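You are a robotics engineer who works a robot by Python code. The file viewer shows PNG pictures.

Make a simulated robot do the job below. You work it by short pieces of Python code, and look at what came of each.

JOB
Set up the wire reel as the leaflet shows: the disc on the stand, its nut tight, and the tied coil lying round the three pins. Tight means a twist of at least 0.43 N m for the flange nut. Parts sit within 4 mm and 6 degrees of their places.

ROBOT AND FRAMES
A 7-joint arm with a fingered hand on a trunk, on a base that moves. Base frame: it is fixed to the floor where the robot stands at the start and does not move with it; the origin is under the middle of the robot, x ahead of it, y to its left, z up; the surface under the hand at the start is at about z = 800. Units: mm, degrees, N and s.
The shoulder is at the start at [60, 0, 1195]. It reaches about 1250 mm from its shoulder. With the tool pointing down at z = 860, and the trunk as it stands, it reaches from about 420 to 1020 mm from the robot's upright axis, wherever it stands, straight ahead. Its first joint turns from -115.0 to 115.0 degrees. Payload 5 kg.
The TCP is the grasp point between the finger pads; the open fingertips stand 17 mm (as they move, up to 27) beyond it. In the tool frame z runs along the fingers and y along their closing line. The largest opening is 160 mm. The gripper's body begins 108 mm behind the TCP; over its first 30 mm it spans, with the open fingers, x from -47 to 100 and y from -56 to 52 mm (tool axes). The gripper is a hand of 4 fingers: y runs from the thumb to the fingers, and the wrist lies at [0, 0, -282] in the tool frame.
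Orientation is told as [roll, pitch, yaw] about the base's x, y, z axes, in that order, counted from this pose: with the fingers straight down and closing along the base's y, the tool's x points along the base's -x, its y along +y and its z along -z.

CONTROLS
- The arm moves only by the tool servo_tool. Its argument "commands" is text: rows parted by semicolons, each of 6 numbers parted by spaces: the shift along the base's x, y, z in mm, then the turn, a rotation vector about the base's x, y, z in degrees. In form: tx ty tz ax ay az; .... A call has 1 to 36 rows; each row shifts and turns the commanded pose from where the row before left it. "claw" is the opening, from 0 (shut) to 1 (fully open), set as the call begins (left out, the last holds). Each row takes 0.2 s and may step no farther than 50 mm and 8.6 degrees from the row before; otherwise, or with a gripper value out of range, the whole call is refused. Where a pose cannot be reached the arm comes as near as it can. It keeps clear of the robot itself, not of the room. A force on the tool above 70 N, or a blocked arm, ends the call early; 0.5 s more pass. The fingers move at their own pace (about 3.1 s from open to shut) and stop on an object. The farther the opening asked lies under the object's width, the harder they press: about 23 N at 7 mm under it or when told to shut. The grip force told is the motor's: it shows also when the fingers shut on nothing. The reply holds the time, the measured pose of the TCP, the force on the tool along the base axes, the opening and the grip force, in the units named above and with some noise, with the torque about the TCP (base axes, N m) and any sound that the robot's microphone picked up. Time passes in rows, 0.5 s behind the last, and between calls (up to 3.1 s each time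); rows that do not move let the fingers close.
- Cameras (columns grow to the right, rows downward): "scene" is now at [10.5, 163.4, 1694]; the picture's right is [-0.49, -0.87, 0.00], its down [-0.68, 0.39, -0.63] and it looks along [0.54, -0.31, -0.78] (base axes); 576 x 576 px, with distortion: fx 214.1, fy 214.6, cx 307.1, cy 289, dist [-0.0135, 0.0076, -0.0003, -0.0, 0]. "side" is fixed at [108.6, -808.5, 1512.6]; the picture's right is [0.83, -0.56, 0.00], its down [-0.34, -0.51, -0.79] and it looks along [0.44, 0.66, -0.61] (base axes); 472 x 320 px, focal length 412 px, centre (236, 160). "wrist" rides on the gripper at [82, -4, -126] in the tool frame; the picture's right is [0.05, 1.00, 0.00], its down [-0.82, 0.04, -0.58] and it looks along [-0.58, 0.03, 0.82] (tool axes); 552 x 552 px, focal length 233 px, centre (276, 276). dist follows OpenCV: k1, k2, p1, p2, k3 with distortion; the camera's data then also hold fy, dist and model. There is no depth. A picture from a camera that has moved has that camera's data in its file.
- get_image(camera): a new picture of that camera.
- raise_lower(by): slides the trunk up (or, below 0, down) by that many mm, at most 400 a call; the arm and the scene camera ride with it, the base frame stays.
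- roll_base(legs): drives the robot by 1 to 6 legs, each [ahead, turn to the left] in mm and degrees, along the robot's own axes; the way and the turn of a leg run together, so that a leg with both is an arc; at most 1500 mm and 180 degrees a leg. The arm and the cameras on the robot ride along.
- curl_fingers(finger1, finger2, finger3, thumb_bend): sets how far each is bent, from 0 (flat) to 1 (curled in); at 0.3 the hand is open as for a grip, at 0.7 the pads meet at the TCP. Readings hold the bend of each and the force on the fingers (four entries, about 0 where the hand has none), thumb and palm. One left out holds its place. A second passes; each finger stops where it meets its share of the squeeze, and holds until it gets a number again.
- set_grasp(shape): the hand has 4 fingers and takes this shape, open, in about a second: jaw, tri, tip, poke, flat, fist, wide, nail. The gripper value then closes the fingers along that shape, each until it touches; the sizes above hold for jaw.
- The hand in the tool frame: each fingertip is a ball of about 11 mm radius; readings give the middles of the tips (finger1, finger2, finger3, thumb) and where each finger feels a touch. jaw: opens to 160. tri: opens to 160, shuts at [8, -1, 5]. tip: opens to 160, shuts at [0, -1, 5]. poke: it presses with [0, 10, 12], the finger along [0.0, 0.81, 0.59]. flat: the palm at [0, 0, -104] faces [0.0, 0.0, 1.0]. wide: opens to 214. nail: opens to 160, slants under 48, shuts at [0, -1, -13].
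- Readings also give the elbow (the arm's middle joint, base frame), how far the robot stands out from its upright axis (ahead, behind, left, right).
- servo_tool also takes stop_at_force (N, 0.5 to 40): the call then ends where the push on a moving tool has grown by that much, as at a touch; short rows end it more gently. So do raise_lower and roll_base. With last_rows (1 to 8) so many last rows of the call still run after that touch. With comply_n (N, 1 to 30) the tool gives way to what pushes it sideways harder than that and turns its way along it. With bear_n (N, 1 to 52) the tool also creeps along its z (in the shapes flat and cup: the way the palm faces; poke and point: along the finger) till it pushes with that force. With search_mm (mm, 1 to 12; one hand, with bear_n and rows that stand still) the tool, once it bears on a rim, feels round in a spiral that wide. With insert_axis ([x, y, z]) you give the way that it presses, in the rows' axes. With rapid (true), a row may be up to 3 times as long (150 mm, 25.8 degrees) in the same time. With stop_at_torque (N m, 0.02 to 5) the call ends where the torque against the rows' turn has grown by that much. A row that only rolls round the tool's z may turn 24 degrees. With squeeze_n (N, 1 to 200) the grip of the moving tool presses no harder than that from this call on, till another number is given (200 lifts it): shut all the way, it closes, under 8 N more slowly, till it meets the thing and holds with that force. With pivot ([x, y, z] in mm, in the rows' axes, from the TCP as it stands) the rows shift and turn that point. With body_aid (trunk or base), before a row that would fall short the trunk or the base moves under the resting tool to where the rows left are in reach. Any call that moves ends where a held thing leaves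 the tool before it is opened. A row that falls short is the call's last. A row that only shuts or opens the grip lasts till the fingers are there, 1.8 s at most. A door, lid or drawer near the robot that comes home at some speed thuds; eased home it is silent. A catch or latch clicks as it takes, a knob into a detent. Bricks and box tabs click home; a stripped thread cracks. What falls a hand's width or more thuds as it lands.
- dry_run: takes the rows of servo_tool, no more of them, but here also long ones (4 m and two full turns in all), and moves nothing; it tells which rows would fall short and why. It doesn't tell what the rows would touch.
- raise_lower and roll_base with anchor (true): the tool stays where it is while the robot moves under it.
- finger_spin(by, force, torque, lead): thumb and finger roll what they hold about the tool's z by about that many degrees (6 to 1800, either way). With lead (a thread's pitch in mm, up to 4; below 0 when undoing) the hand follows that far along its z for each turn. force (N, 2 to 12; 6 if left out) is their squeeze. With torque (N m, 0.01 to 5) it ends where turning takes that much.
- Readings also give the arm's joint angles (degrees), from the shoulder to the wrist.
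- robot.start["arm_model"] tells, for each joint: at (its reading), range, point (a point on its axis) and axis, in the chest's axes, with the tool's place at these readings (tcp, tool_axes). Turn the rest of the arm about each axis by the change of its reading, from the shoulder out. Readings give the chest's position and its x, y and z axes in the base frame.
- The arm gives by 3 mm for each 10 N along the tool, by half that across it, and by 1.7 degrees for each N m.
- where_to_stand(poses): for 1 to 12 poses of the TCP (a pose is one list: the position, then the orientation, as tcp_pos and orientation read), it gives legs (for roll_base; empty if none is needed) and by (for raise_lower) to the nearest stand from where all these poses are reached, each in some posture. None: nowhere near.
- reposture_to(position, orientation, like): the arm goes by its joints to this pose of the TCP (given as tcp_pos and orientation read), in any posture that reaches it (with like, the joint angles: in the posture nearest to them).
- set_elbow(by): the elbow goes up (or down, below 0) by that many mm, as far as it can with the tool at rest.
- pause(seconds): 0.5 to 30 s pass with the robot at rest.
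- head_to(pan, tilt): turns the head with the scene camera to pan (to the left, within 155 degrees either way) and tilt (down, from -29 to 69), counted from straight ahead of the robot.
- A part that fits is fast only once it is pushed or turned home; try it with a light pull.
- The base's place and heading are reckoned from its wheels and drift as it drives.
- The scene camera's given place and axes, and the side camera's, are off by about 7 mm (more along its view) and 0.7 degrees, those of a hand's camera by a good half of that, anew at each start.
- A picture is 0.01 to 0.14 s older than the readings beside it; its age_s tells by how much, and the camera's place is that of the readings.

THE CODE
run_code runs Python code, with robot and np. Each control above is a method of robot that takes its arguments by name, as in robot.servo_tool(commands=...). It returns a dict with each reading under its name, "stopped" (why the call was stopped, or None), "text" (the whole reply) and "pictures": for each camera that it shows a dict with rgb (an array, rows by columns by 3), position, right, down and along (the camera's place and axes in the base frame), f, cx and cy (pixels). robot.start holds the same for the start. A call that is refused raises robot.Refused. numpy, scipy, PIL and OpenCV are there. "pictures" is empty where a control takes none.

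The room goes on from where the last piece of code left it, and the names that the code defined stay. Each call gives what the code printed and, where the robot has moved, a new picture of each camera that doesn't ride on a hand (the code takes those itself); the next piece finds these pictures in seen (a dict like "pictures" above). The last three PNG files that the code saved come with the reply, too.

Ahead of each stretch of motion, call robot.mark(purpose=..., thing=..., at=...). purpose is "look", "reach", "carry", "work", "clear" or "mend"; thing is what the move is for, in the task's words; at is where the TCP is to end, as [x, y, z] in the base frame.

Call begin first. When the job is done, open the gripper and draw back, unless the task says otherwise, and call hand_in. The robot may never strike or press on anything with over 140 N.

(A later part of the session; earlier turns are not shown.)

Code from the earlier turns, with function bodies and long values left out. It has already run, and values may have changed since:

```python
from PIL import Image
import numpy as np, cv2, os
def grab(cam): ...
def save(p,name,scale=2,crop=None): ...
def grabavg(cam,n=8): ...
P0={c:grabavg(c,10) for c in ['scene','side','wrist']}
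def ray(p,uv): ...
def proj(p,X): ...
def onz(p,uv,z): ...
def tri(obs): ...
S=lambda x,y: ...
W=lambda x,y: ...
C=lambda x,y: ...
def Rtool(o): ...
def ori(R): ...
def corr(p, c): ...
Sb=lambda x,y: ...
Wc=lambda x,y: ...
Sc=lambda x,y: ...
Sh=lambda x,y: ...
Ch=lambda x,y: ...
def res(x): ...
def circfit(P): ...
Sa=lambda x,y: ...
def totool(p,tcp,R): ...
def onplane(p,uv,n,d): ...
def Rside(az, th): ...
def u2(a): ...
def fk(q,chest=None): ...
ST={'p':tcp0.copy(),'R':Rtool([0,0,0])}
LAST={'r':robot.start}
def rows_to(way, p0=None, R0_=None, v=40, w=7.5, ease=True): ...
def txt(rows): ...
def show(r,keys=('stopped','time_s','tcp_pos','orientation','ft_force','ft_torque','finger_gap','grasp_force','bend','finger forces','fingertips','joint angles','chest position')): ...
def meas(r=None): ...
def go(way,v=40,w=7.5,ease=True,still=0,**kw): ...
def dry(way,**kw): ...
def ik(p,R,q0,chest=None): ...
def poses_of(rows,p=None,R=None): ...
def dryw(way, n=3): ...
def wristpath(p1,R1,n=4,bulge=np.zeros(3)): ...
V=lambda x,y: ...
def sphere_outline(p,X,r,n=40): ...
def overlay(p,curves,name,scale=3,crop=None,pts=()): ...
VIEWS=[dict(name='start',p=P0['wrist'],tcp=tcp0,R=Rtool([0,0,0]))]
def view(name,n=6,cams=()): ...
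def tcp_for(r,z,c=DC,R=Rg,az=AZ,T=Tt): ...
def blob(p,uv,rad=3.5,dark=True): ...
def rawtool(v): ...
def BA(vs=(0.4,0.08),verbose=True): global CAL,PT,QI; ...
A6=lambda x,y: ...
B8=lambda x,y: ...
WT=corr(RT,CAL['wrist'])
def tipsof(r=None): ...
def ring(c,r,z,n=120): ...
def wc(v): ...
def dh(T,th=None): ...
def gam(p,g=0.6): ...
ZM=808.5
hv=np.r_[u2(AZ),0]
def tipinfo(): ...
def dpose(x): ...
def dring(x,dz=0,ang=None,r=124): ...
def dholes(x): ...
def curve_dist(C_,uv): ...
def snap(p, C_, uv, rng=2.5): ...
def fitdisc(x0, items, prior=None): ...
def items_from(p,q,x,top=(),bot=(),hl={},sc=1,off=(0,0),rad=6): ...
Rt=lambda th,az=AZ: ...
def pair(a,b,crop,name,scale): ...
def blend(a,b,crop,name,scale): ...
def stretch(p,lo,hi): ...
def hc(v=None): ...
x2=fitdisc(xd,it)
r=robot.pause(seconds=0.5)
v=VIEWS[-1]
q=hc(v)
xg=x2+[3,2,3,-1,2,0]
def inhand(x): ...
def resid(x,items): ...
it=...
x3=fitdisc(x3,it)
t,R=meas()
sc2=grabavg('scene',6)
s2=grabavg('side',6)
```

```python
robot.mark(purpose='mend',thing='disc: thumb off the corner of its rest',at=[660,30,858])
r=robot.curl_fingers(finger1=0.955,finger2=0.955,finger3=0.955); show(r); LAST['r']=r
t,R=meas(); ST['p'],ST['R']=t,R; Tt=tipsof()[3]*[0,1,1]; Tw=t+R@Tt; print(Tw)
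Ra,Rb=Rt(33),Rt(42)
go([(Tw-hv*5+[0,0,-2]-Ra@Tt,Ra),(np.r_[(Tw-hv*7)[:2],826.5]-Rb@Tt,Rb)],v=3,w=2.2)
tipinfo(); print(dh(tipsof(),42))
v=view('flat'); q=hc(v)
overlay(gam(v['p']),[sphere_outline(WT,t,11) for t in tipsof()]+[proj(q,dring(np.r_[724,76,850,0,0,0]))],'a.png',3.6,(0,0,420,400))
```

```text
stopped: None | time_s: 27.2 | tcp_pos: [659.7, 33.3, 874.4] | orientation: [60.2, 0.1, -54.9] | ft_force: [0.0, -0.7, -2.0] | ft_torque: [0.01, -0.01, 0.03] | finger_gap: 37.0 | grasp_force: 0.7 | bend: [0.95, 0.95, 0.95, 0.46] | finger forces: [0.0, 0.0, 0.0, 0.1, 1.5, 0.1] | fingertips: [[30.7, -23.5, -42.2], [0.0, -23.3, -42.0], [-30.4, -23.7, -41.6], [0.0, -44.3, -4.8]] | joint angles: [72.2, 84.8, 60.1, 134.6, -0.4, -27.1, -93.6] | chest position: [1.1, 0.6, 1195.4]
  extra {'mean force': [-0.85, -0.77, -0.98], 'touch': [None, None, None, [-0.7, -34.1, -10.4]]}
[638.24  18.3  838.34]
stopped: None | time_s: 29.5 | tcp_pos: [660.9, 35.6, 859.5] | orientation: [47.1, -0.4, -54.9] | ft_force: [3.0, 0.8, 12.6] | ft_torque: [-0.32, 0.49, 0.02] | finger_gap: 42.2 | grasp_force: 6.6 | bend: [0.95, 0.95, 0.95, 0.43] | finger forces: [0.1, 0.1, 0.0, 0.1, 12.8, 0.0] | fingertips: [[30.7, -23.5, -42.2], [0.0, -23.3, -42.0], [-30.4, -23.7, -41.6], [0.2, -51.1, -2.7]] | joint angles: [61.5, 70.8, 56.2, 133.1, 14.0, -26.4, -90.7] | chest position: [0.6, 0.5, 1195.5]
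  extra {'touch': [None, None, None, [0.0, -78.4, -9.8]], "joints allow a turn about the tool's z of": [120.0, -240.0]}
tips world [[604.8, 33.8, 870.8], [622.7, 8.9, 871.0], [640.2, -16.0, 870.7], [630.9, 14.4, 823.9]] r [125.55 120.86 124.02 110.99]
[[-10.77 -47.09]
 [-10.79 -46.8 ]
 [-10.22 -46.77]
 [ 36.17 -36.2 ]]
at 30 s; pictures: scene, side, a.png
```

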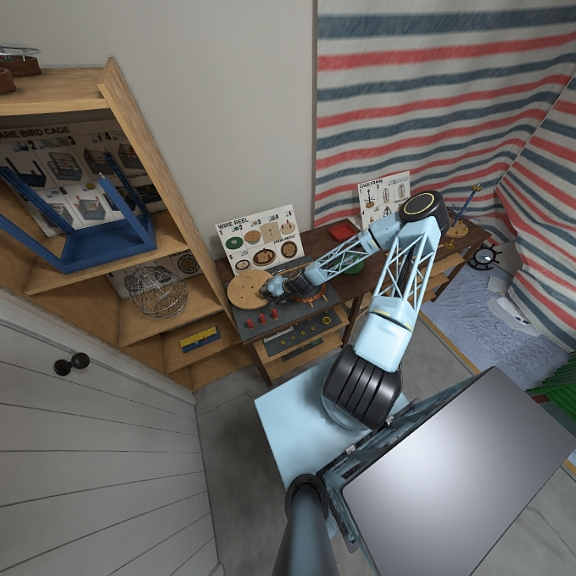

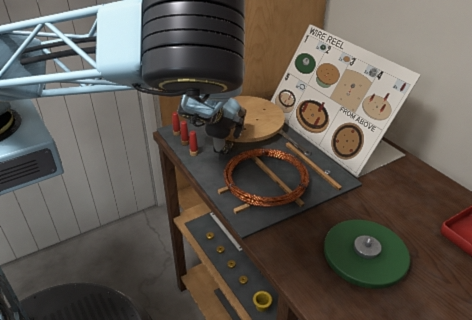

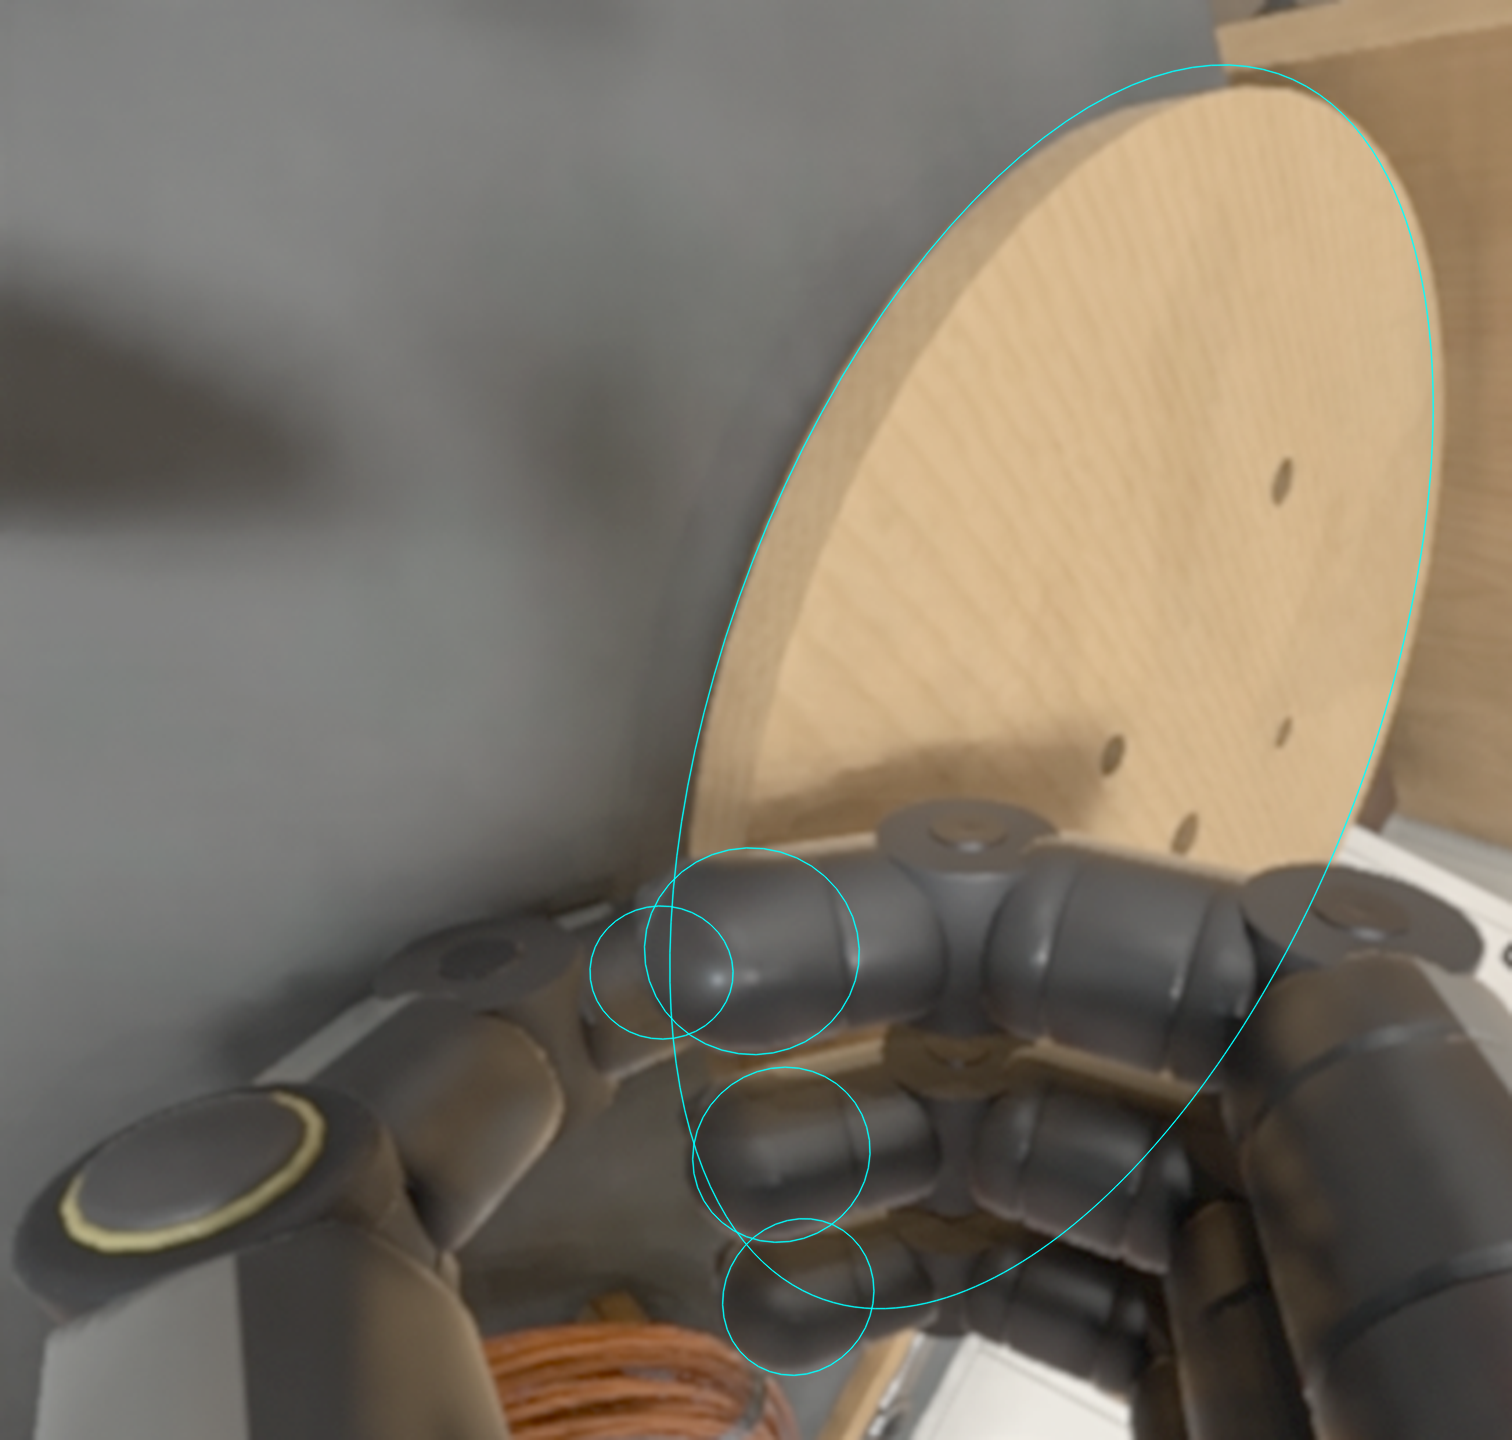

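```python
v=VIEWS[-1]; q=hc(v); xg=np.r_[730,79,850,0,0,0.]
it=items_from(v['p'],q,xg,top=[(1260,86),(1370,140),(1430,280),(1443,430),(1425,600),(1385,755),(990,255),(870,440),(790,630),(752,790)],bot=[(930,250),(810,440),(730,630),(693,810)],hl=dict(o2=(1282,481),i1=(1113,755),i3=(1283,732),ctr=(1185,833)),sc=3.6,rad=7)
x4=fitdisc(xg,it); print(resid(x4,it)); inhand(x4); DC=x4[:2].copy(); print(ST['p'])
cor=np.array([650.2,24.3]); print('corner rel',cor-DC)
```

```text
disc [732.36  81.74 849.21  -0.04  -0.08  -0.59] rms 0.74 sd [0.27 0.26 0.36 0.16 0.12 0.31]
[('top', 0.2), ('top', -0.0), ('top', 0.0), ('top', -0.0), ('top', 0.1), ('top', 0.3), ('top', 0.0), ('top', 0.1), ('top', -0.2), ('top', -0.2), ('bot', -0.0), ('bot', 0.2), ('bot', 0.1), ('bot', -0.2), ('o2', [-0.0, -0.6]), ('i1', [1.2, -0.0]), ('i3', [0.2, -0.2]), ('ctr', [-0.1, 0.6])]
tips in disc frame: r [136.23 131.65 134.33 121.83] z [ 21.74  21.92  21.52 -25.21]
droop -0.04 roll 0.08 centre in tool [-3.27 50.3  69.29]
[659.71  33.33 856.21]
corner rel [-82.16 -57.44]
at 30 s; pictures: none, as the robot has not moved
```

```python
Tt=np.array([0,-49.7,-2.4]); AZ2=42
def at_tip(xy,z,R,T=None): return np.r_[xy,z]-R@(Tt if T is None else T)
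Rb=Rt(42.5); Rc=Rt(42.5,38); Rd_=Rt(42.5,AZ2); zt=827.0
robot.mark(purpose='reach',thing='disc',at=[float(a) for a in at_tip([669,8.5],zt,Rd_)])
go([(at_tip([632,14.8],zt+0.3,Rb),Rb)],v=4,w=2,ease=False)
tipinfo()
if LAST['r']['finger forces'][4]<1.0:
    go([(at_tip([642,9],zt,Rc),Rc),(at_tip([655,7.5],zt,Rd_),Rd_),(at_tip([669,8.5],zt,Rd_),Rd_)],v=4,w=2,stop_at_force=3.5)
    tipinfo()
v=view('in5'); q=hc(v)
overlay(gam(v['p']),[sphere_outline(WT,t,11) for t in tipsof()]+[proj(q,dring(x4)),proj(q,dring(x4,-12))],'a.png',3.6,(0,0,420,400))
```

```text
stopped: None | time_s: 30.4 | tcp_pos: [661.8, 37.3, 863.2] | orientation: [47.3, 0.0, -54.9] | ft_force: [1.4, 0.0, 2.9] | ft_torque: [-0.05, 0.07, -0.01] | finger_gap: 44.8 | grasp_force: 0.8 | bend: [0.95, 0.95, 0.95, 0.42] | finger forces: [0.0, 0.0, 0.1, 0.0, 1.7, 0.1] | fingertips: [[30.7, -23.5, -42.2], [0.0, -23.3, -42.0], [-30.4, -23.7, -41.6], [-0.1, -57.3, -2.9]] | joint angles: [61.5, 70.5, 56.5, 133.2, 14.0, -26.2, -90.4] | chest position: [1.0, 0.7, 1195.3]
  extra {'touch': [None, None, None, [-0.4, -82.3, -11.5]], "joints allow a turn about the tool's z of": [130.0, -240.0]}
tips world [[605.7, 35.4, 874.5], [623.6, 10.5, 874.6], [641.1, -14.4, 874.0], [628.3, 13.6, 823.1]] r [134.83 130.02 132.54 124.34]
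at 30 s; pictures: scene, side, a.png
```

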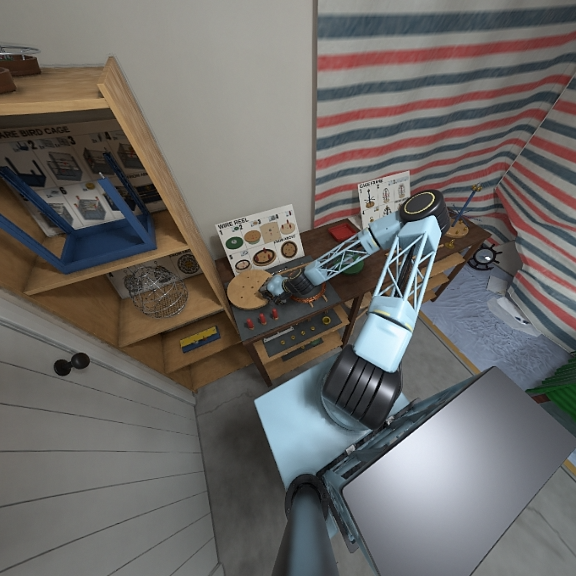

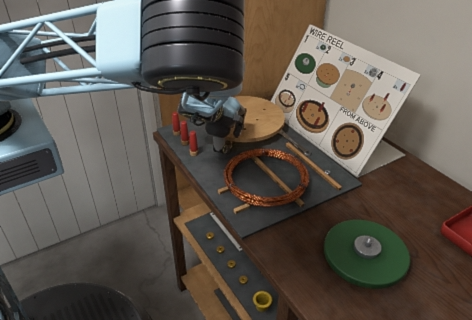

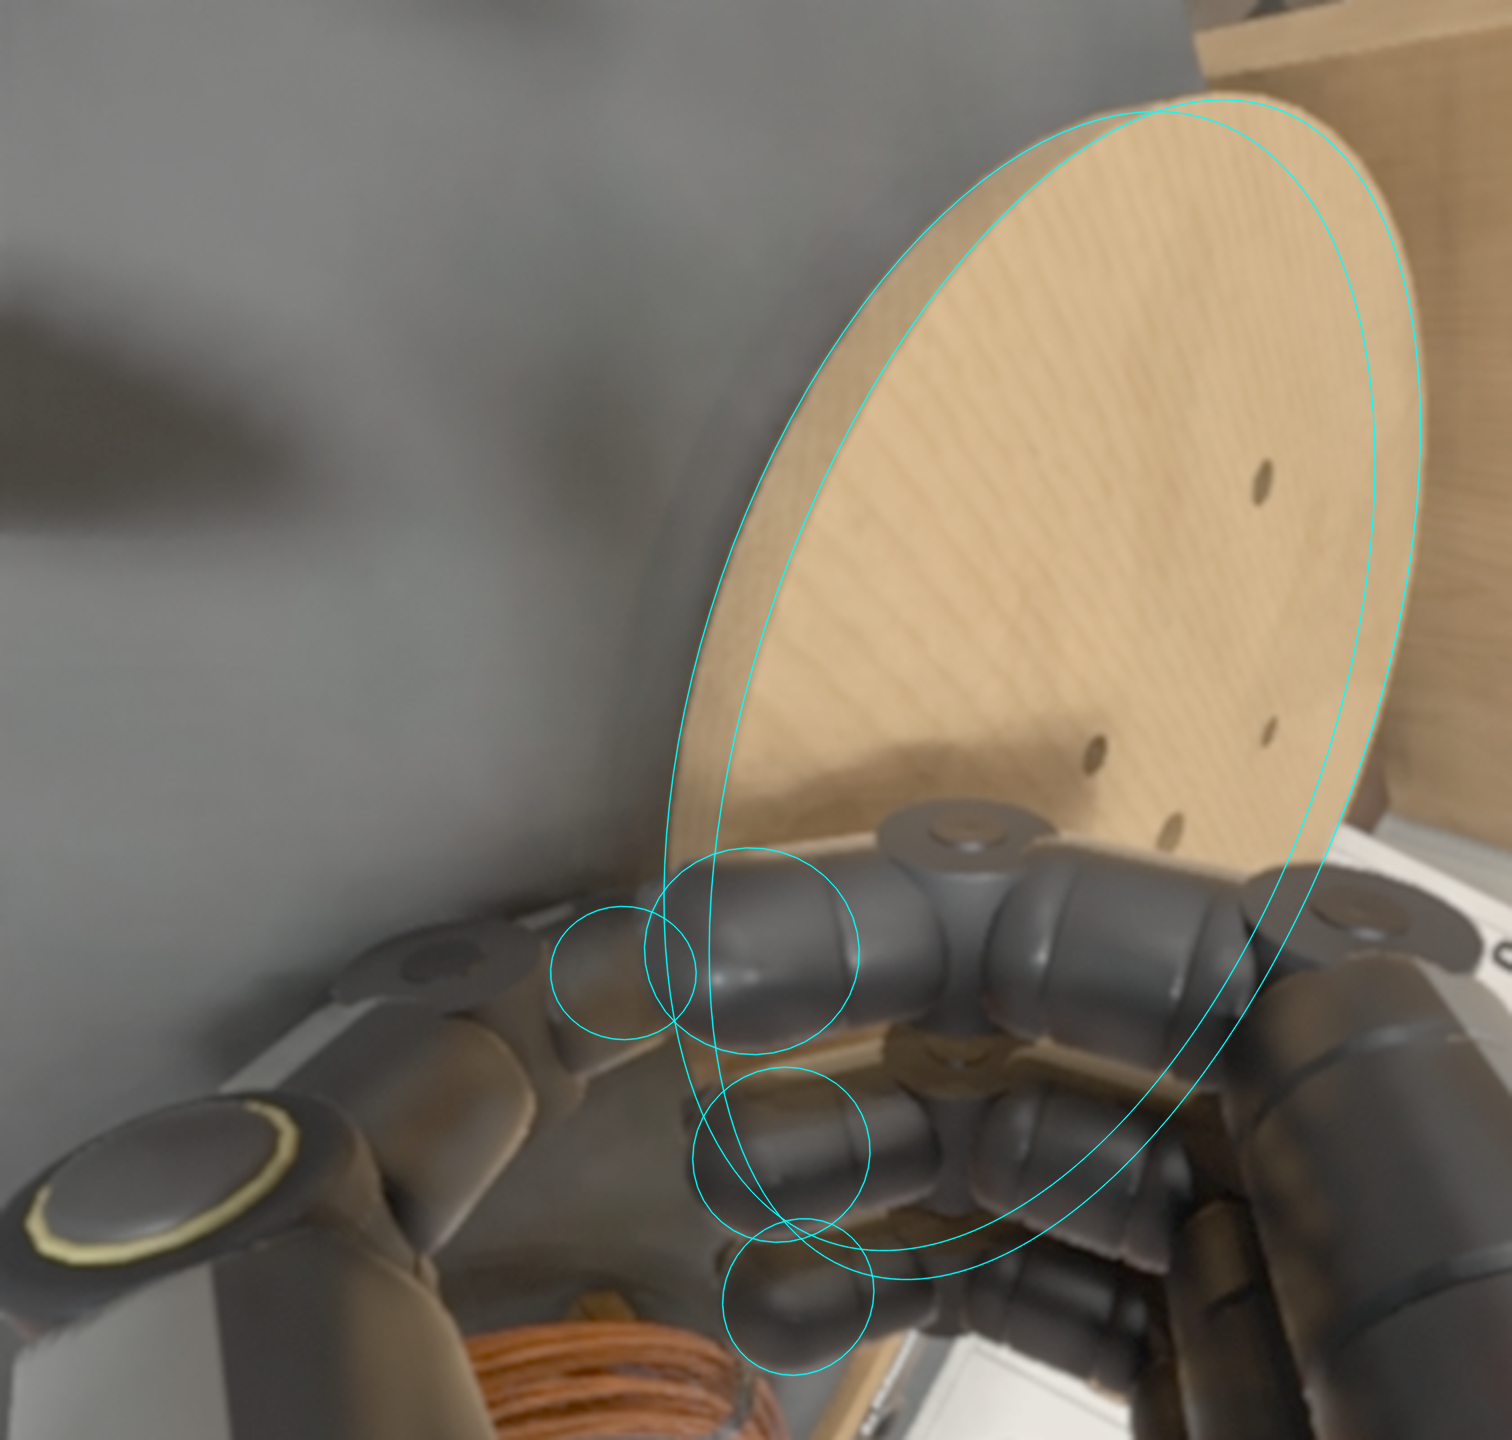

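```python
r=robot.curl_fingers(thumb_bend=0.42); show(r); LAST['r']=r
go([(ST['p']+[0,0,2.7]-hv*1.0,None)],v=4,ease=False)
tipinfo(); print(dh(tipsof(),42.5))
```

```text
stopped: None | time_s: 31.7 | tcp_pos: [661.4, 37.8, 862.5] | orientation: [47.5, -0.1, -54.9] | ft_force: [0.9, 1.0, 1.7] | ft_torque: [-0.05, 0.07, -0.01] | finger_gap: 44.7 | grasp_force: 0.7 | bend: [0.95, 0.95, 0.95, 0.4] | finger forces: [0.0, 0.0, 0.1, 0.1, 1.5, 0.1] | fingertips: [[30.7, -23.5, -42.2], [0.0, -23.3, -42.0], [-30.4, -23.7, -41.6], [0.6, -55.2, -1.1]] | joint angles: [61.6, 70.7, 56.5, 133.2, 13.8, -26.3, -90.4] | chest position: [1.0, 0.7, 1195.5]
  extra {'mean force': [0.25, 0.02, 1.67], 'touch': [None, None, None, [-0.2, -81.0, -9.0]]}
stopped: None | time_s: 32.4 | tcp_pos: [660.2, 35.9, 864.8] | orientation: [47.5, -0.1, -54.9] | ft_force: [0.4, 0.0, -0.7] | ft_torque: [-0.02, 0.03, 0.01] | finger_gap: 44.4 | grasp_force: 0.0 | bend: [0.95, 0.95, 0.95, 0.42] | finger forces: [0.0, 0.0, 0.0, 0.1, 0.1, 0.1] | fingertips: [[30.7, -23.5, -42.2], [0.0, -23.3, -42.0], [-30.4, -23.7, -41.6], [0.1, -56.8, -2.2]] | joint angles: [61.8, 70.5, 56.6, 133.5, 13.8, -26.2, -90.3] | chest position: [1.2, 0.7, 1195.4]
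  extra {"joints allow a turn about the tool's z of": [130.0, -240.0]}
tips world [[604.1, 34.0, 875.9], [622.0, 9.1, 876.0], [639.5, -15.8, 875.5], [627.5, 12.9, 824.4]] r [136.86 132.17 134.69 125.46]
[[-11.18 -46.99]
 [-11.2  -46.71]
 [-10.63 -46.68]
 [ 40.39 -40.  ]]
at 32 s; pictures: scene, side
```

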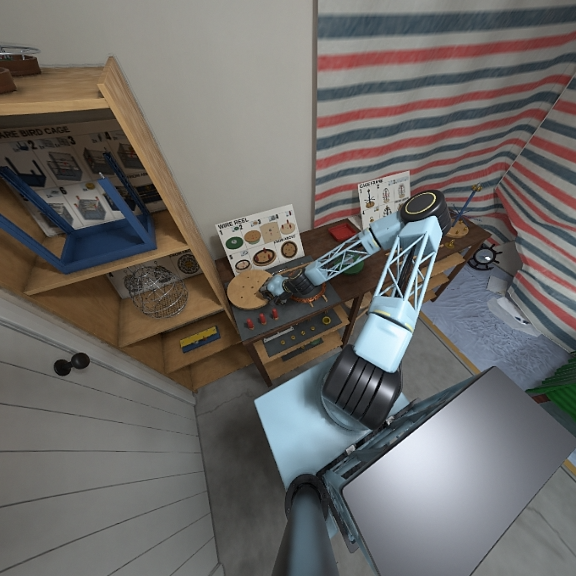

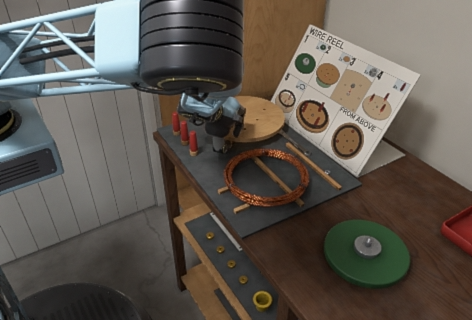

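```python
Tt=np.array([0,-56.8,-2.2]); t,R=meas(); dzc=(ST['p']-t)[2]; print('cmd-meas',ST['p']-t)
zt=824.4+dzc+0.6; Re=Rt(40,AZ2)
go([(at_tip([641,9],zt,Rc),Rc),(at_tip([655,7.5],zt,Rd_),Rd_),(at_tip([668,8.5],zt+1.0,Re),Re)],v=4.5,w=2,stop_at_force=3)
tipinfo()
v=view('in6'); q=hc(v)
overlay(gam(v['p']),[sphere_outline(WT,t,11) for t in tipsof()]+[proj(q,dring(x4)),proj(q,dring(x4,-12))],'a.png',3.6,(0,0,420,400))
```

```text
cmd-meas [-0.07 -1.4   0.22]
stopped: None | time_s: 34.9 | tcp_pos: [696.7, 36.1, 867.8] | orientation: [49.7, -0.1, -48.1] | ft_force: [-0.2, -0.8, -1.0] | ft_torque: [0.03, -0.04, 0.02] | finger_gap: 44.7 | grasp_force: 0.5 | bend: [0.95, 0.95, 0.95, 0.42] | finger forces: [0.0, 0.0, 0.1, 0.0, 1.4, 0.1] | fingertips: [[30.7, -23.5, -42.2], [0.0, -23.3, -42.0], [-30.4, -23.7, -41.6], [-0.2, -57.8, -2.8]] | joint angles: [61.4, 71.4, 56.9, 126.6, 13.5, -15.2, -95.3] | chest position: [1.1, 0.8, 1195.0]
  extra {'touch': [None, None, None, [-0.9, -60.6, -26.7]], "joints allow a turn about the tool's z of": [160.0, -240.0]}
tips world [[640.9, 27.3, 877.1], [661.6, 4.7, 877.2], [682.0, -17.9, 876.7], [667.5, 9.5, 825.5]] r [106.41 104.62 111.69  97.1 ]
at 35 s; pictures: scene, side, a.png
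```

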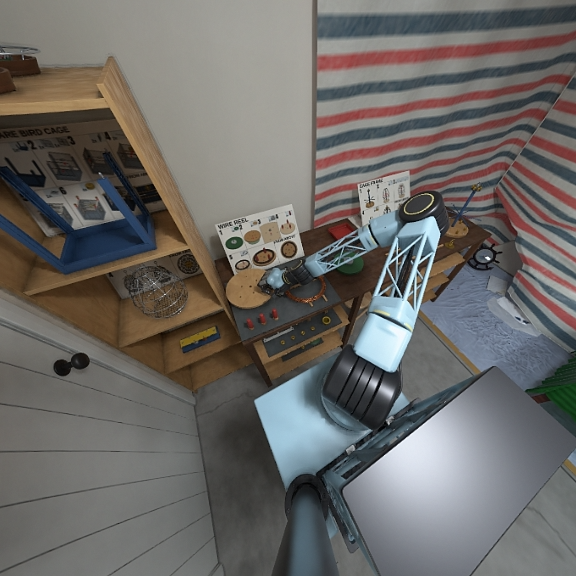

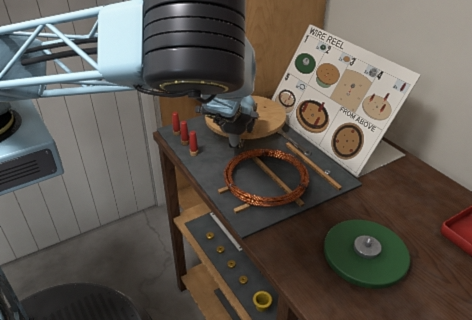

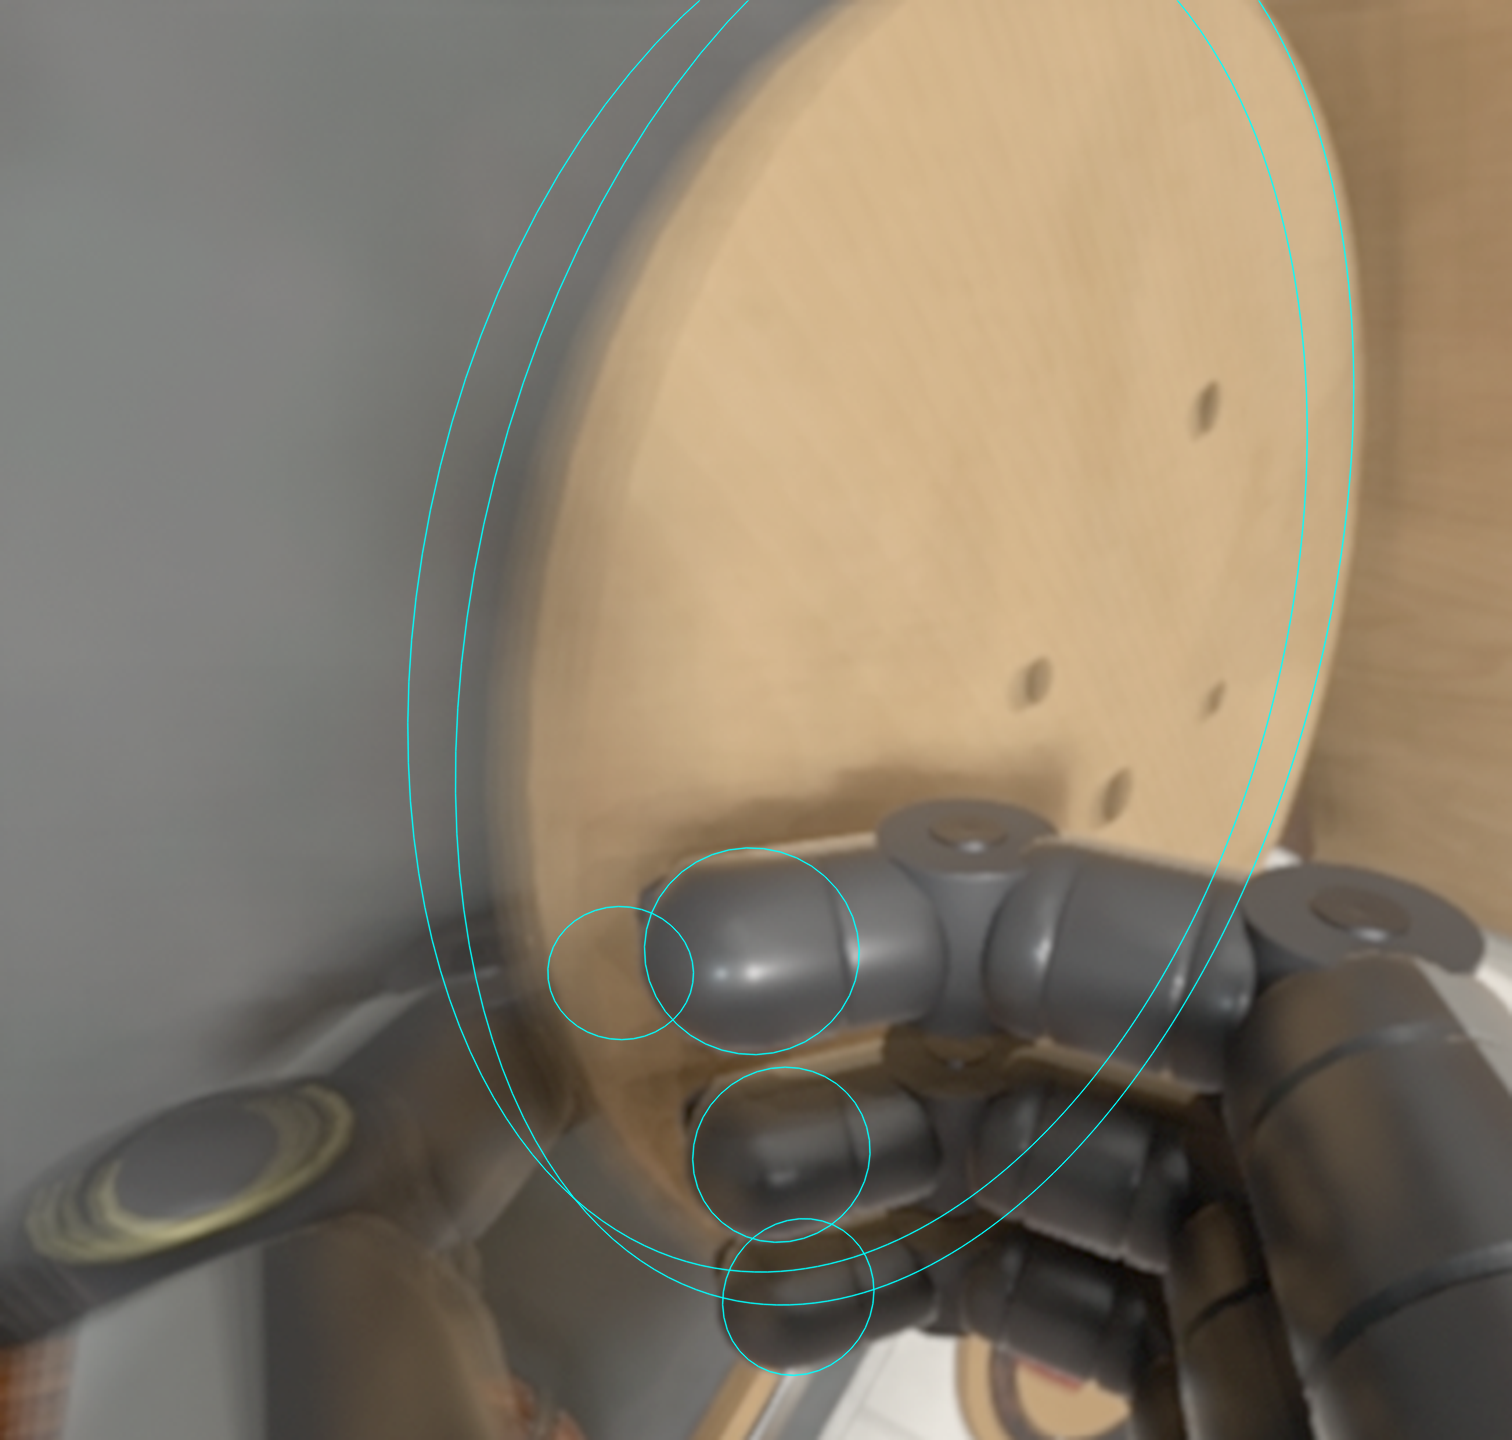

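```python
fr=sorted([grab('wrist') for _ in range(14)],key=lambda p:p['age_s']); print([p['age_s'] for p in fr])
ims=[np.array(Image.fromarray(gam(p)['rgb']).crop((0,0,420,400)).resize((735,700),Image.LANCZOS)) for p in (fr[0],fr[4],fr[9],fr[-1])]
Image.fromarray(np.vstack([np.hstack(ims[:2]),np.hstack(ims[2:])])).save('b.png')
save(gam(fr[0]),'a.png',3.6,(0,0,420,400))
```

```text
[0.017, 0.017, 0.017, 0.017, 0.017, 0.017, 0.017, 0.017, 0.017, 0.017, 0.017, 0.017, 0.017, 0.017]
at 35 s; pictures: b.png, a.png
```

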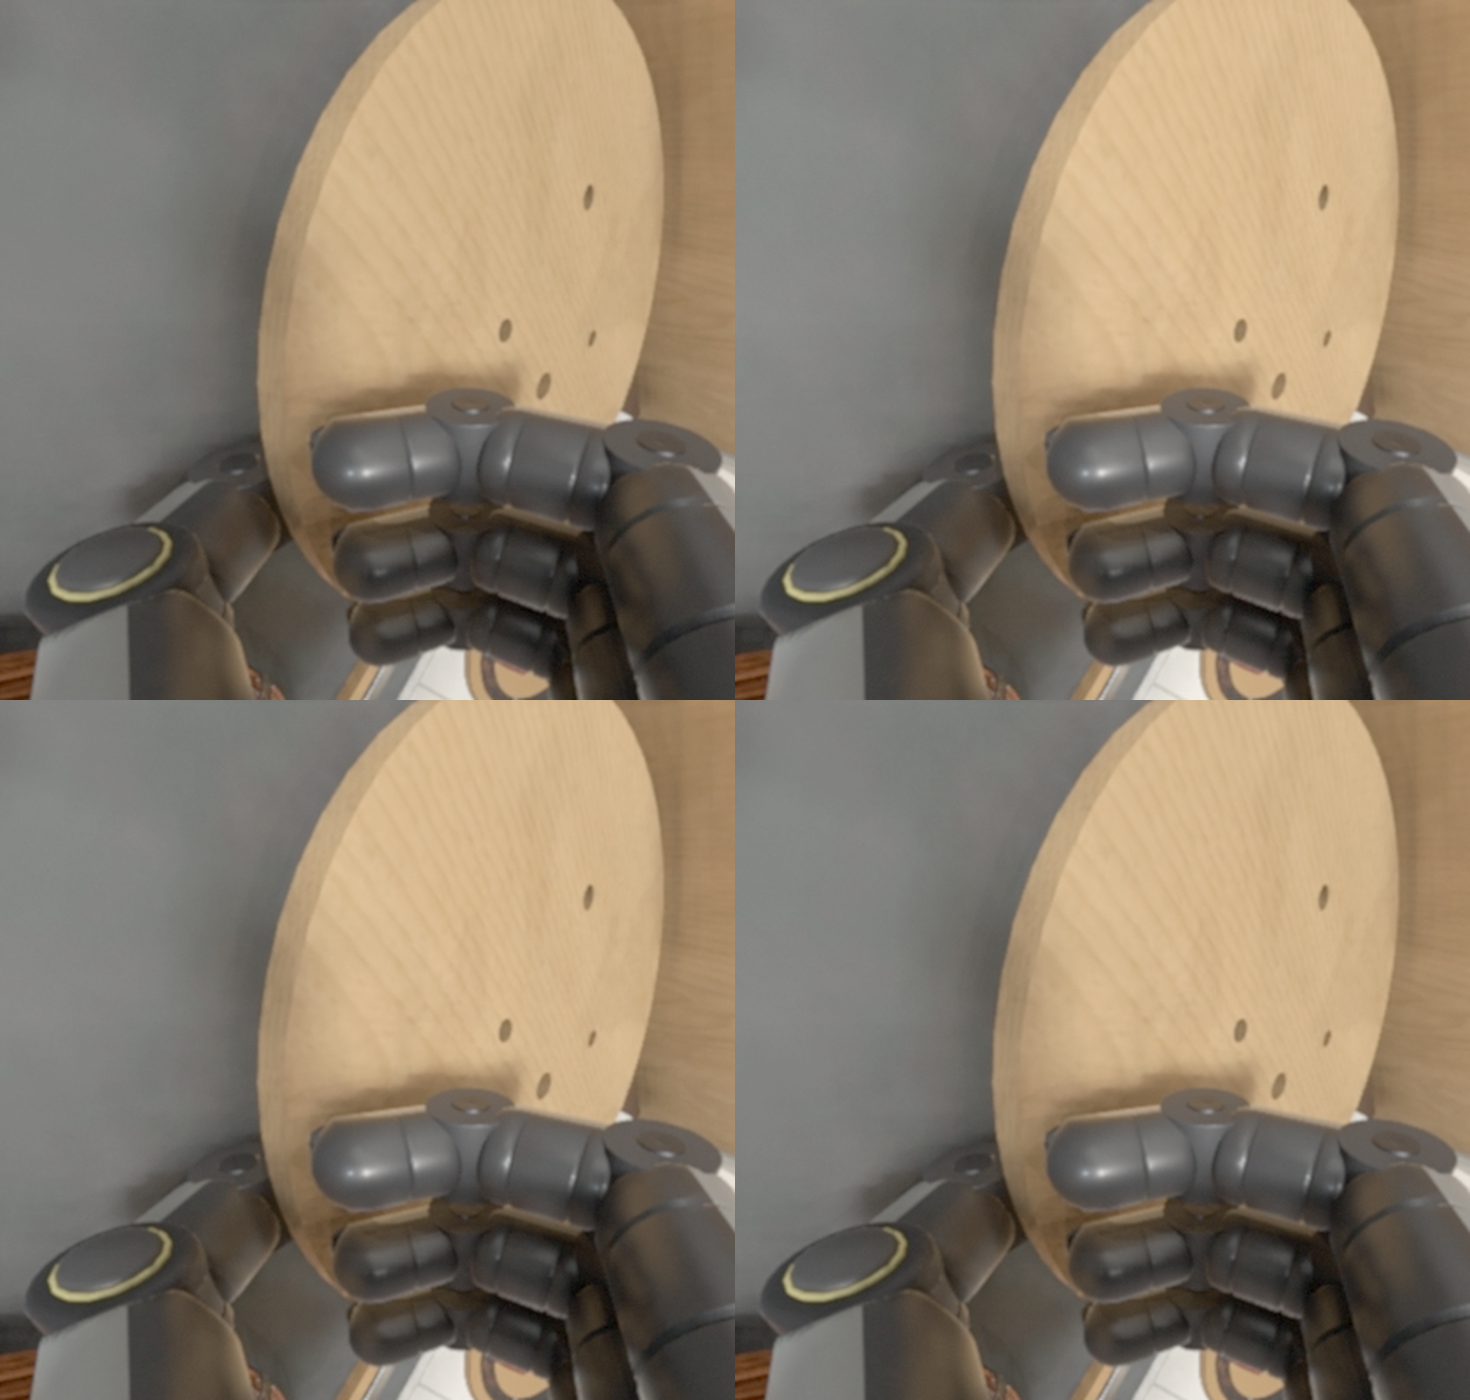

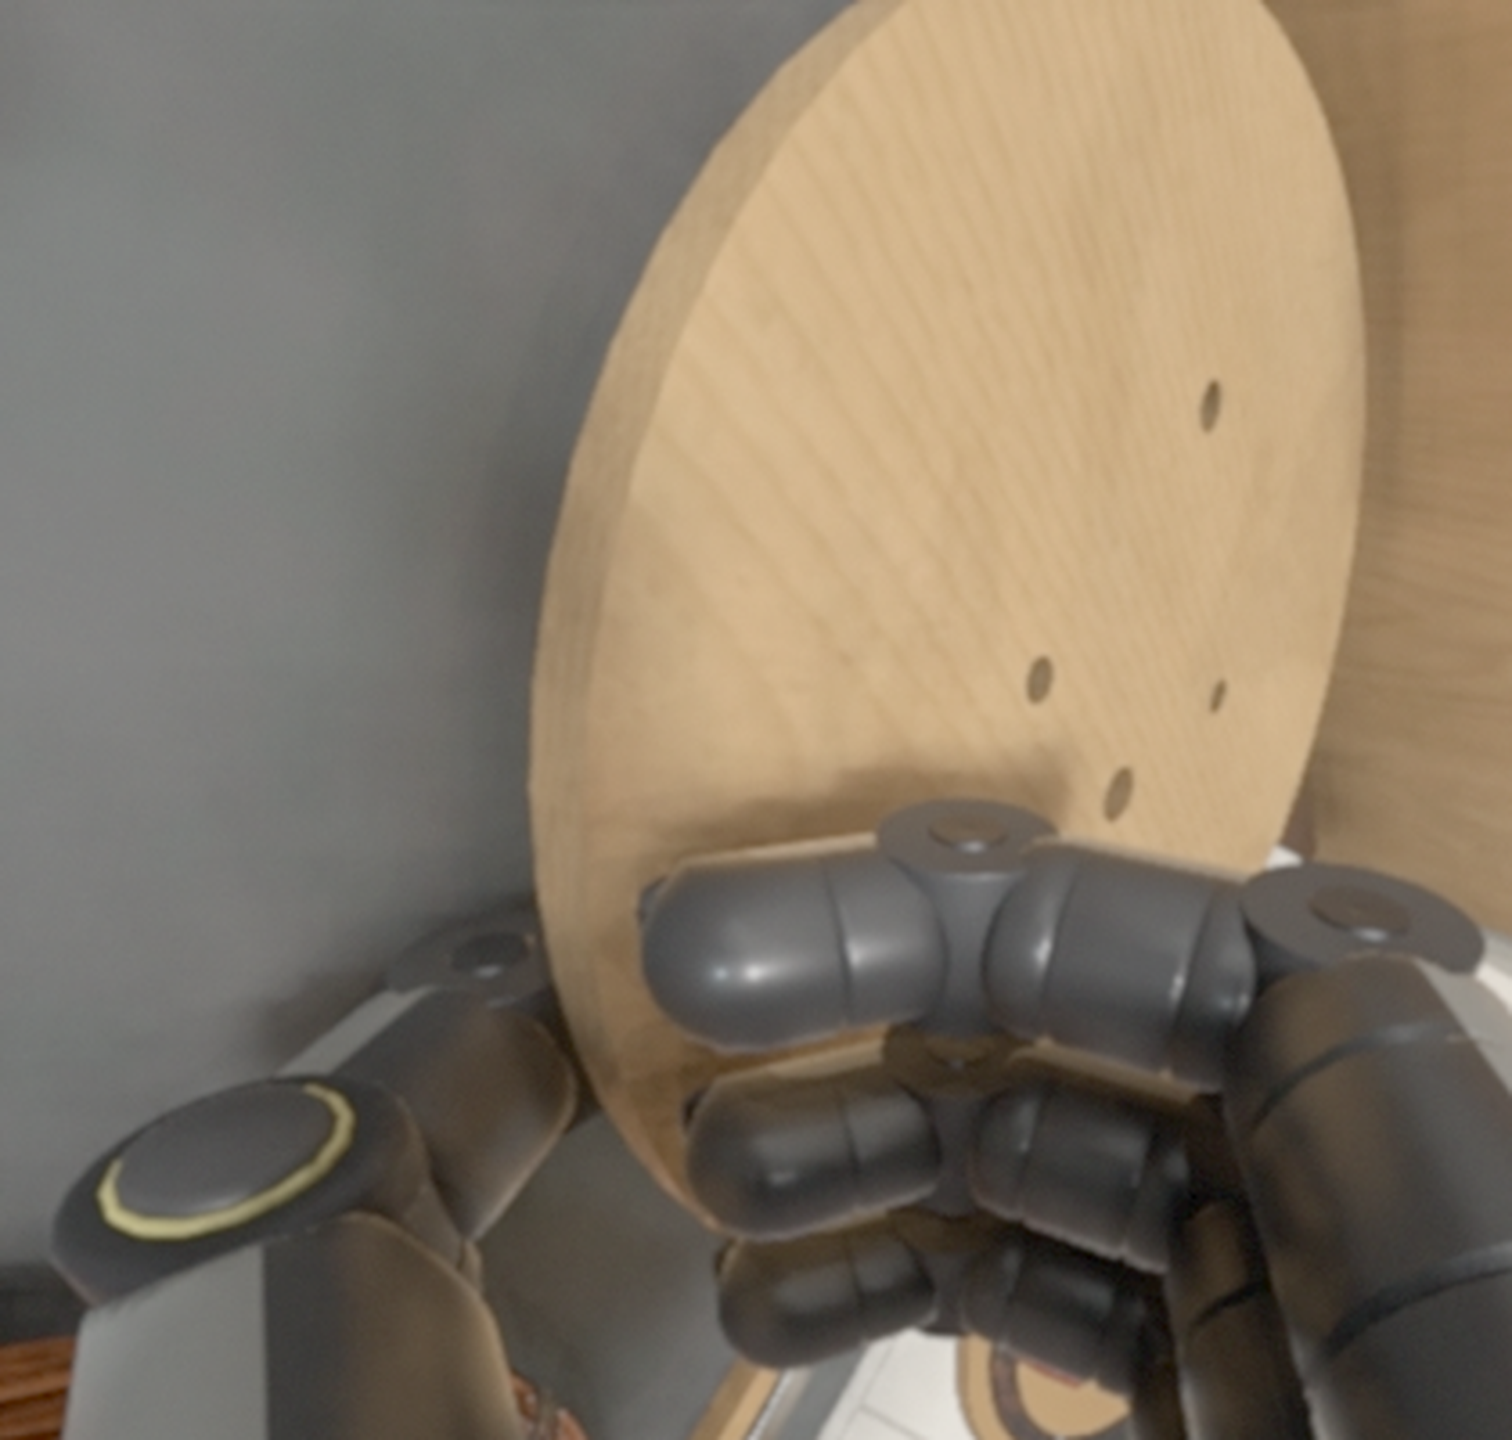

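```python
r=robot.pause(seconds=0.5); show(r); LAST['r']=r
v=view('in7',4); q=hc(v); xg=np.r_[737,86,853,0,0,0.]
save(gam(v['p']),'a.png',3.6,(0,0,420,400))
print(np.abs(v['p']['rgb'].astype(float)-fr[0]['rgb']).mean())
it=items_from(fr[0],q,xg,top=[(1300,60),(1350,210),(1366,390),(1350,570),(1312,770),(760,180),(670,370),(610,570),(585,760)],bot=[(760,90),(640,270),(565,500),(530,740),(540,930)],hl=dict(o2=(1211,406),i1=(1040,679),i3=(1218,696),ctr=(1118,794)),sc=3.6,rad=8)
x5=fitdisc(xg,it); print(resid(x5,it)); inhand(x5)
```

```text
stopped: None | time_s: 35.9 | tcp_pos: [696.6, 36.6, 868.0] | orientation: [49.6, -0.1, -48.0] | ft_force: [-0.9, 0.0, 0.7] | ft_torque: [-0.05, 0.0, 0.0] | finger_gap: 47.2 | grasp_force: 0.0 | bend: [0.95, 0.95, 0.95, 0.41] | finger forces: [0.1, 0.0, 0.0, 0.0, 0.1, 0.1] | fingertips: [[30.7, -23.5, -42.2], [0.0, -23.3, -42.0], [-30.4, -23.7, -41.6], [-0.2, -60.9, -2.4]] | joint angles: [61.3, 71.2, 56.8, 126.6, 13.5, -15.2, -95.3] | chest position: [1.1, 0.7, 1195.0]
  extra {'mean force': [-0.73, -2.5, -0.19]}
6.836598797521529
disc [741.7   89.57 851.12  -1.51  -0.01   1.64] rms 0.47 sd [0.17 0.18 0.3  0.15 0.13 0.25]
[('top', 0.1), ('top', 0.0), ('top', -0.0), ('top', 0.1), ('top', 0.3), ('top', -0.2), ('top', 0.2), ('top', 0.1), ('top', -0.7), ('bot', 0.1), ('bot', 0.1), ('bot', -0.0), ('bot', -0.1), ('bot', 0.1), ('o2', [0.2, -0.3]), ('i1', [-0.1, -0.0]), ('i3', [0.2, -0.0]), ('ctr', [0.1, 0.2])]
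tips in disc frame: r [118.65 116.89 123.12 110.11] z [ 24.66  24.13  23.02 -30.05]
droop 1.0 roll 1.13 centre in tool [ 9.21 31.85 63.45]
at 36 s; pictures: scene, side, a.png
```

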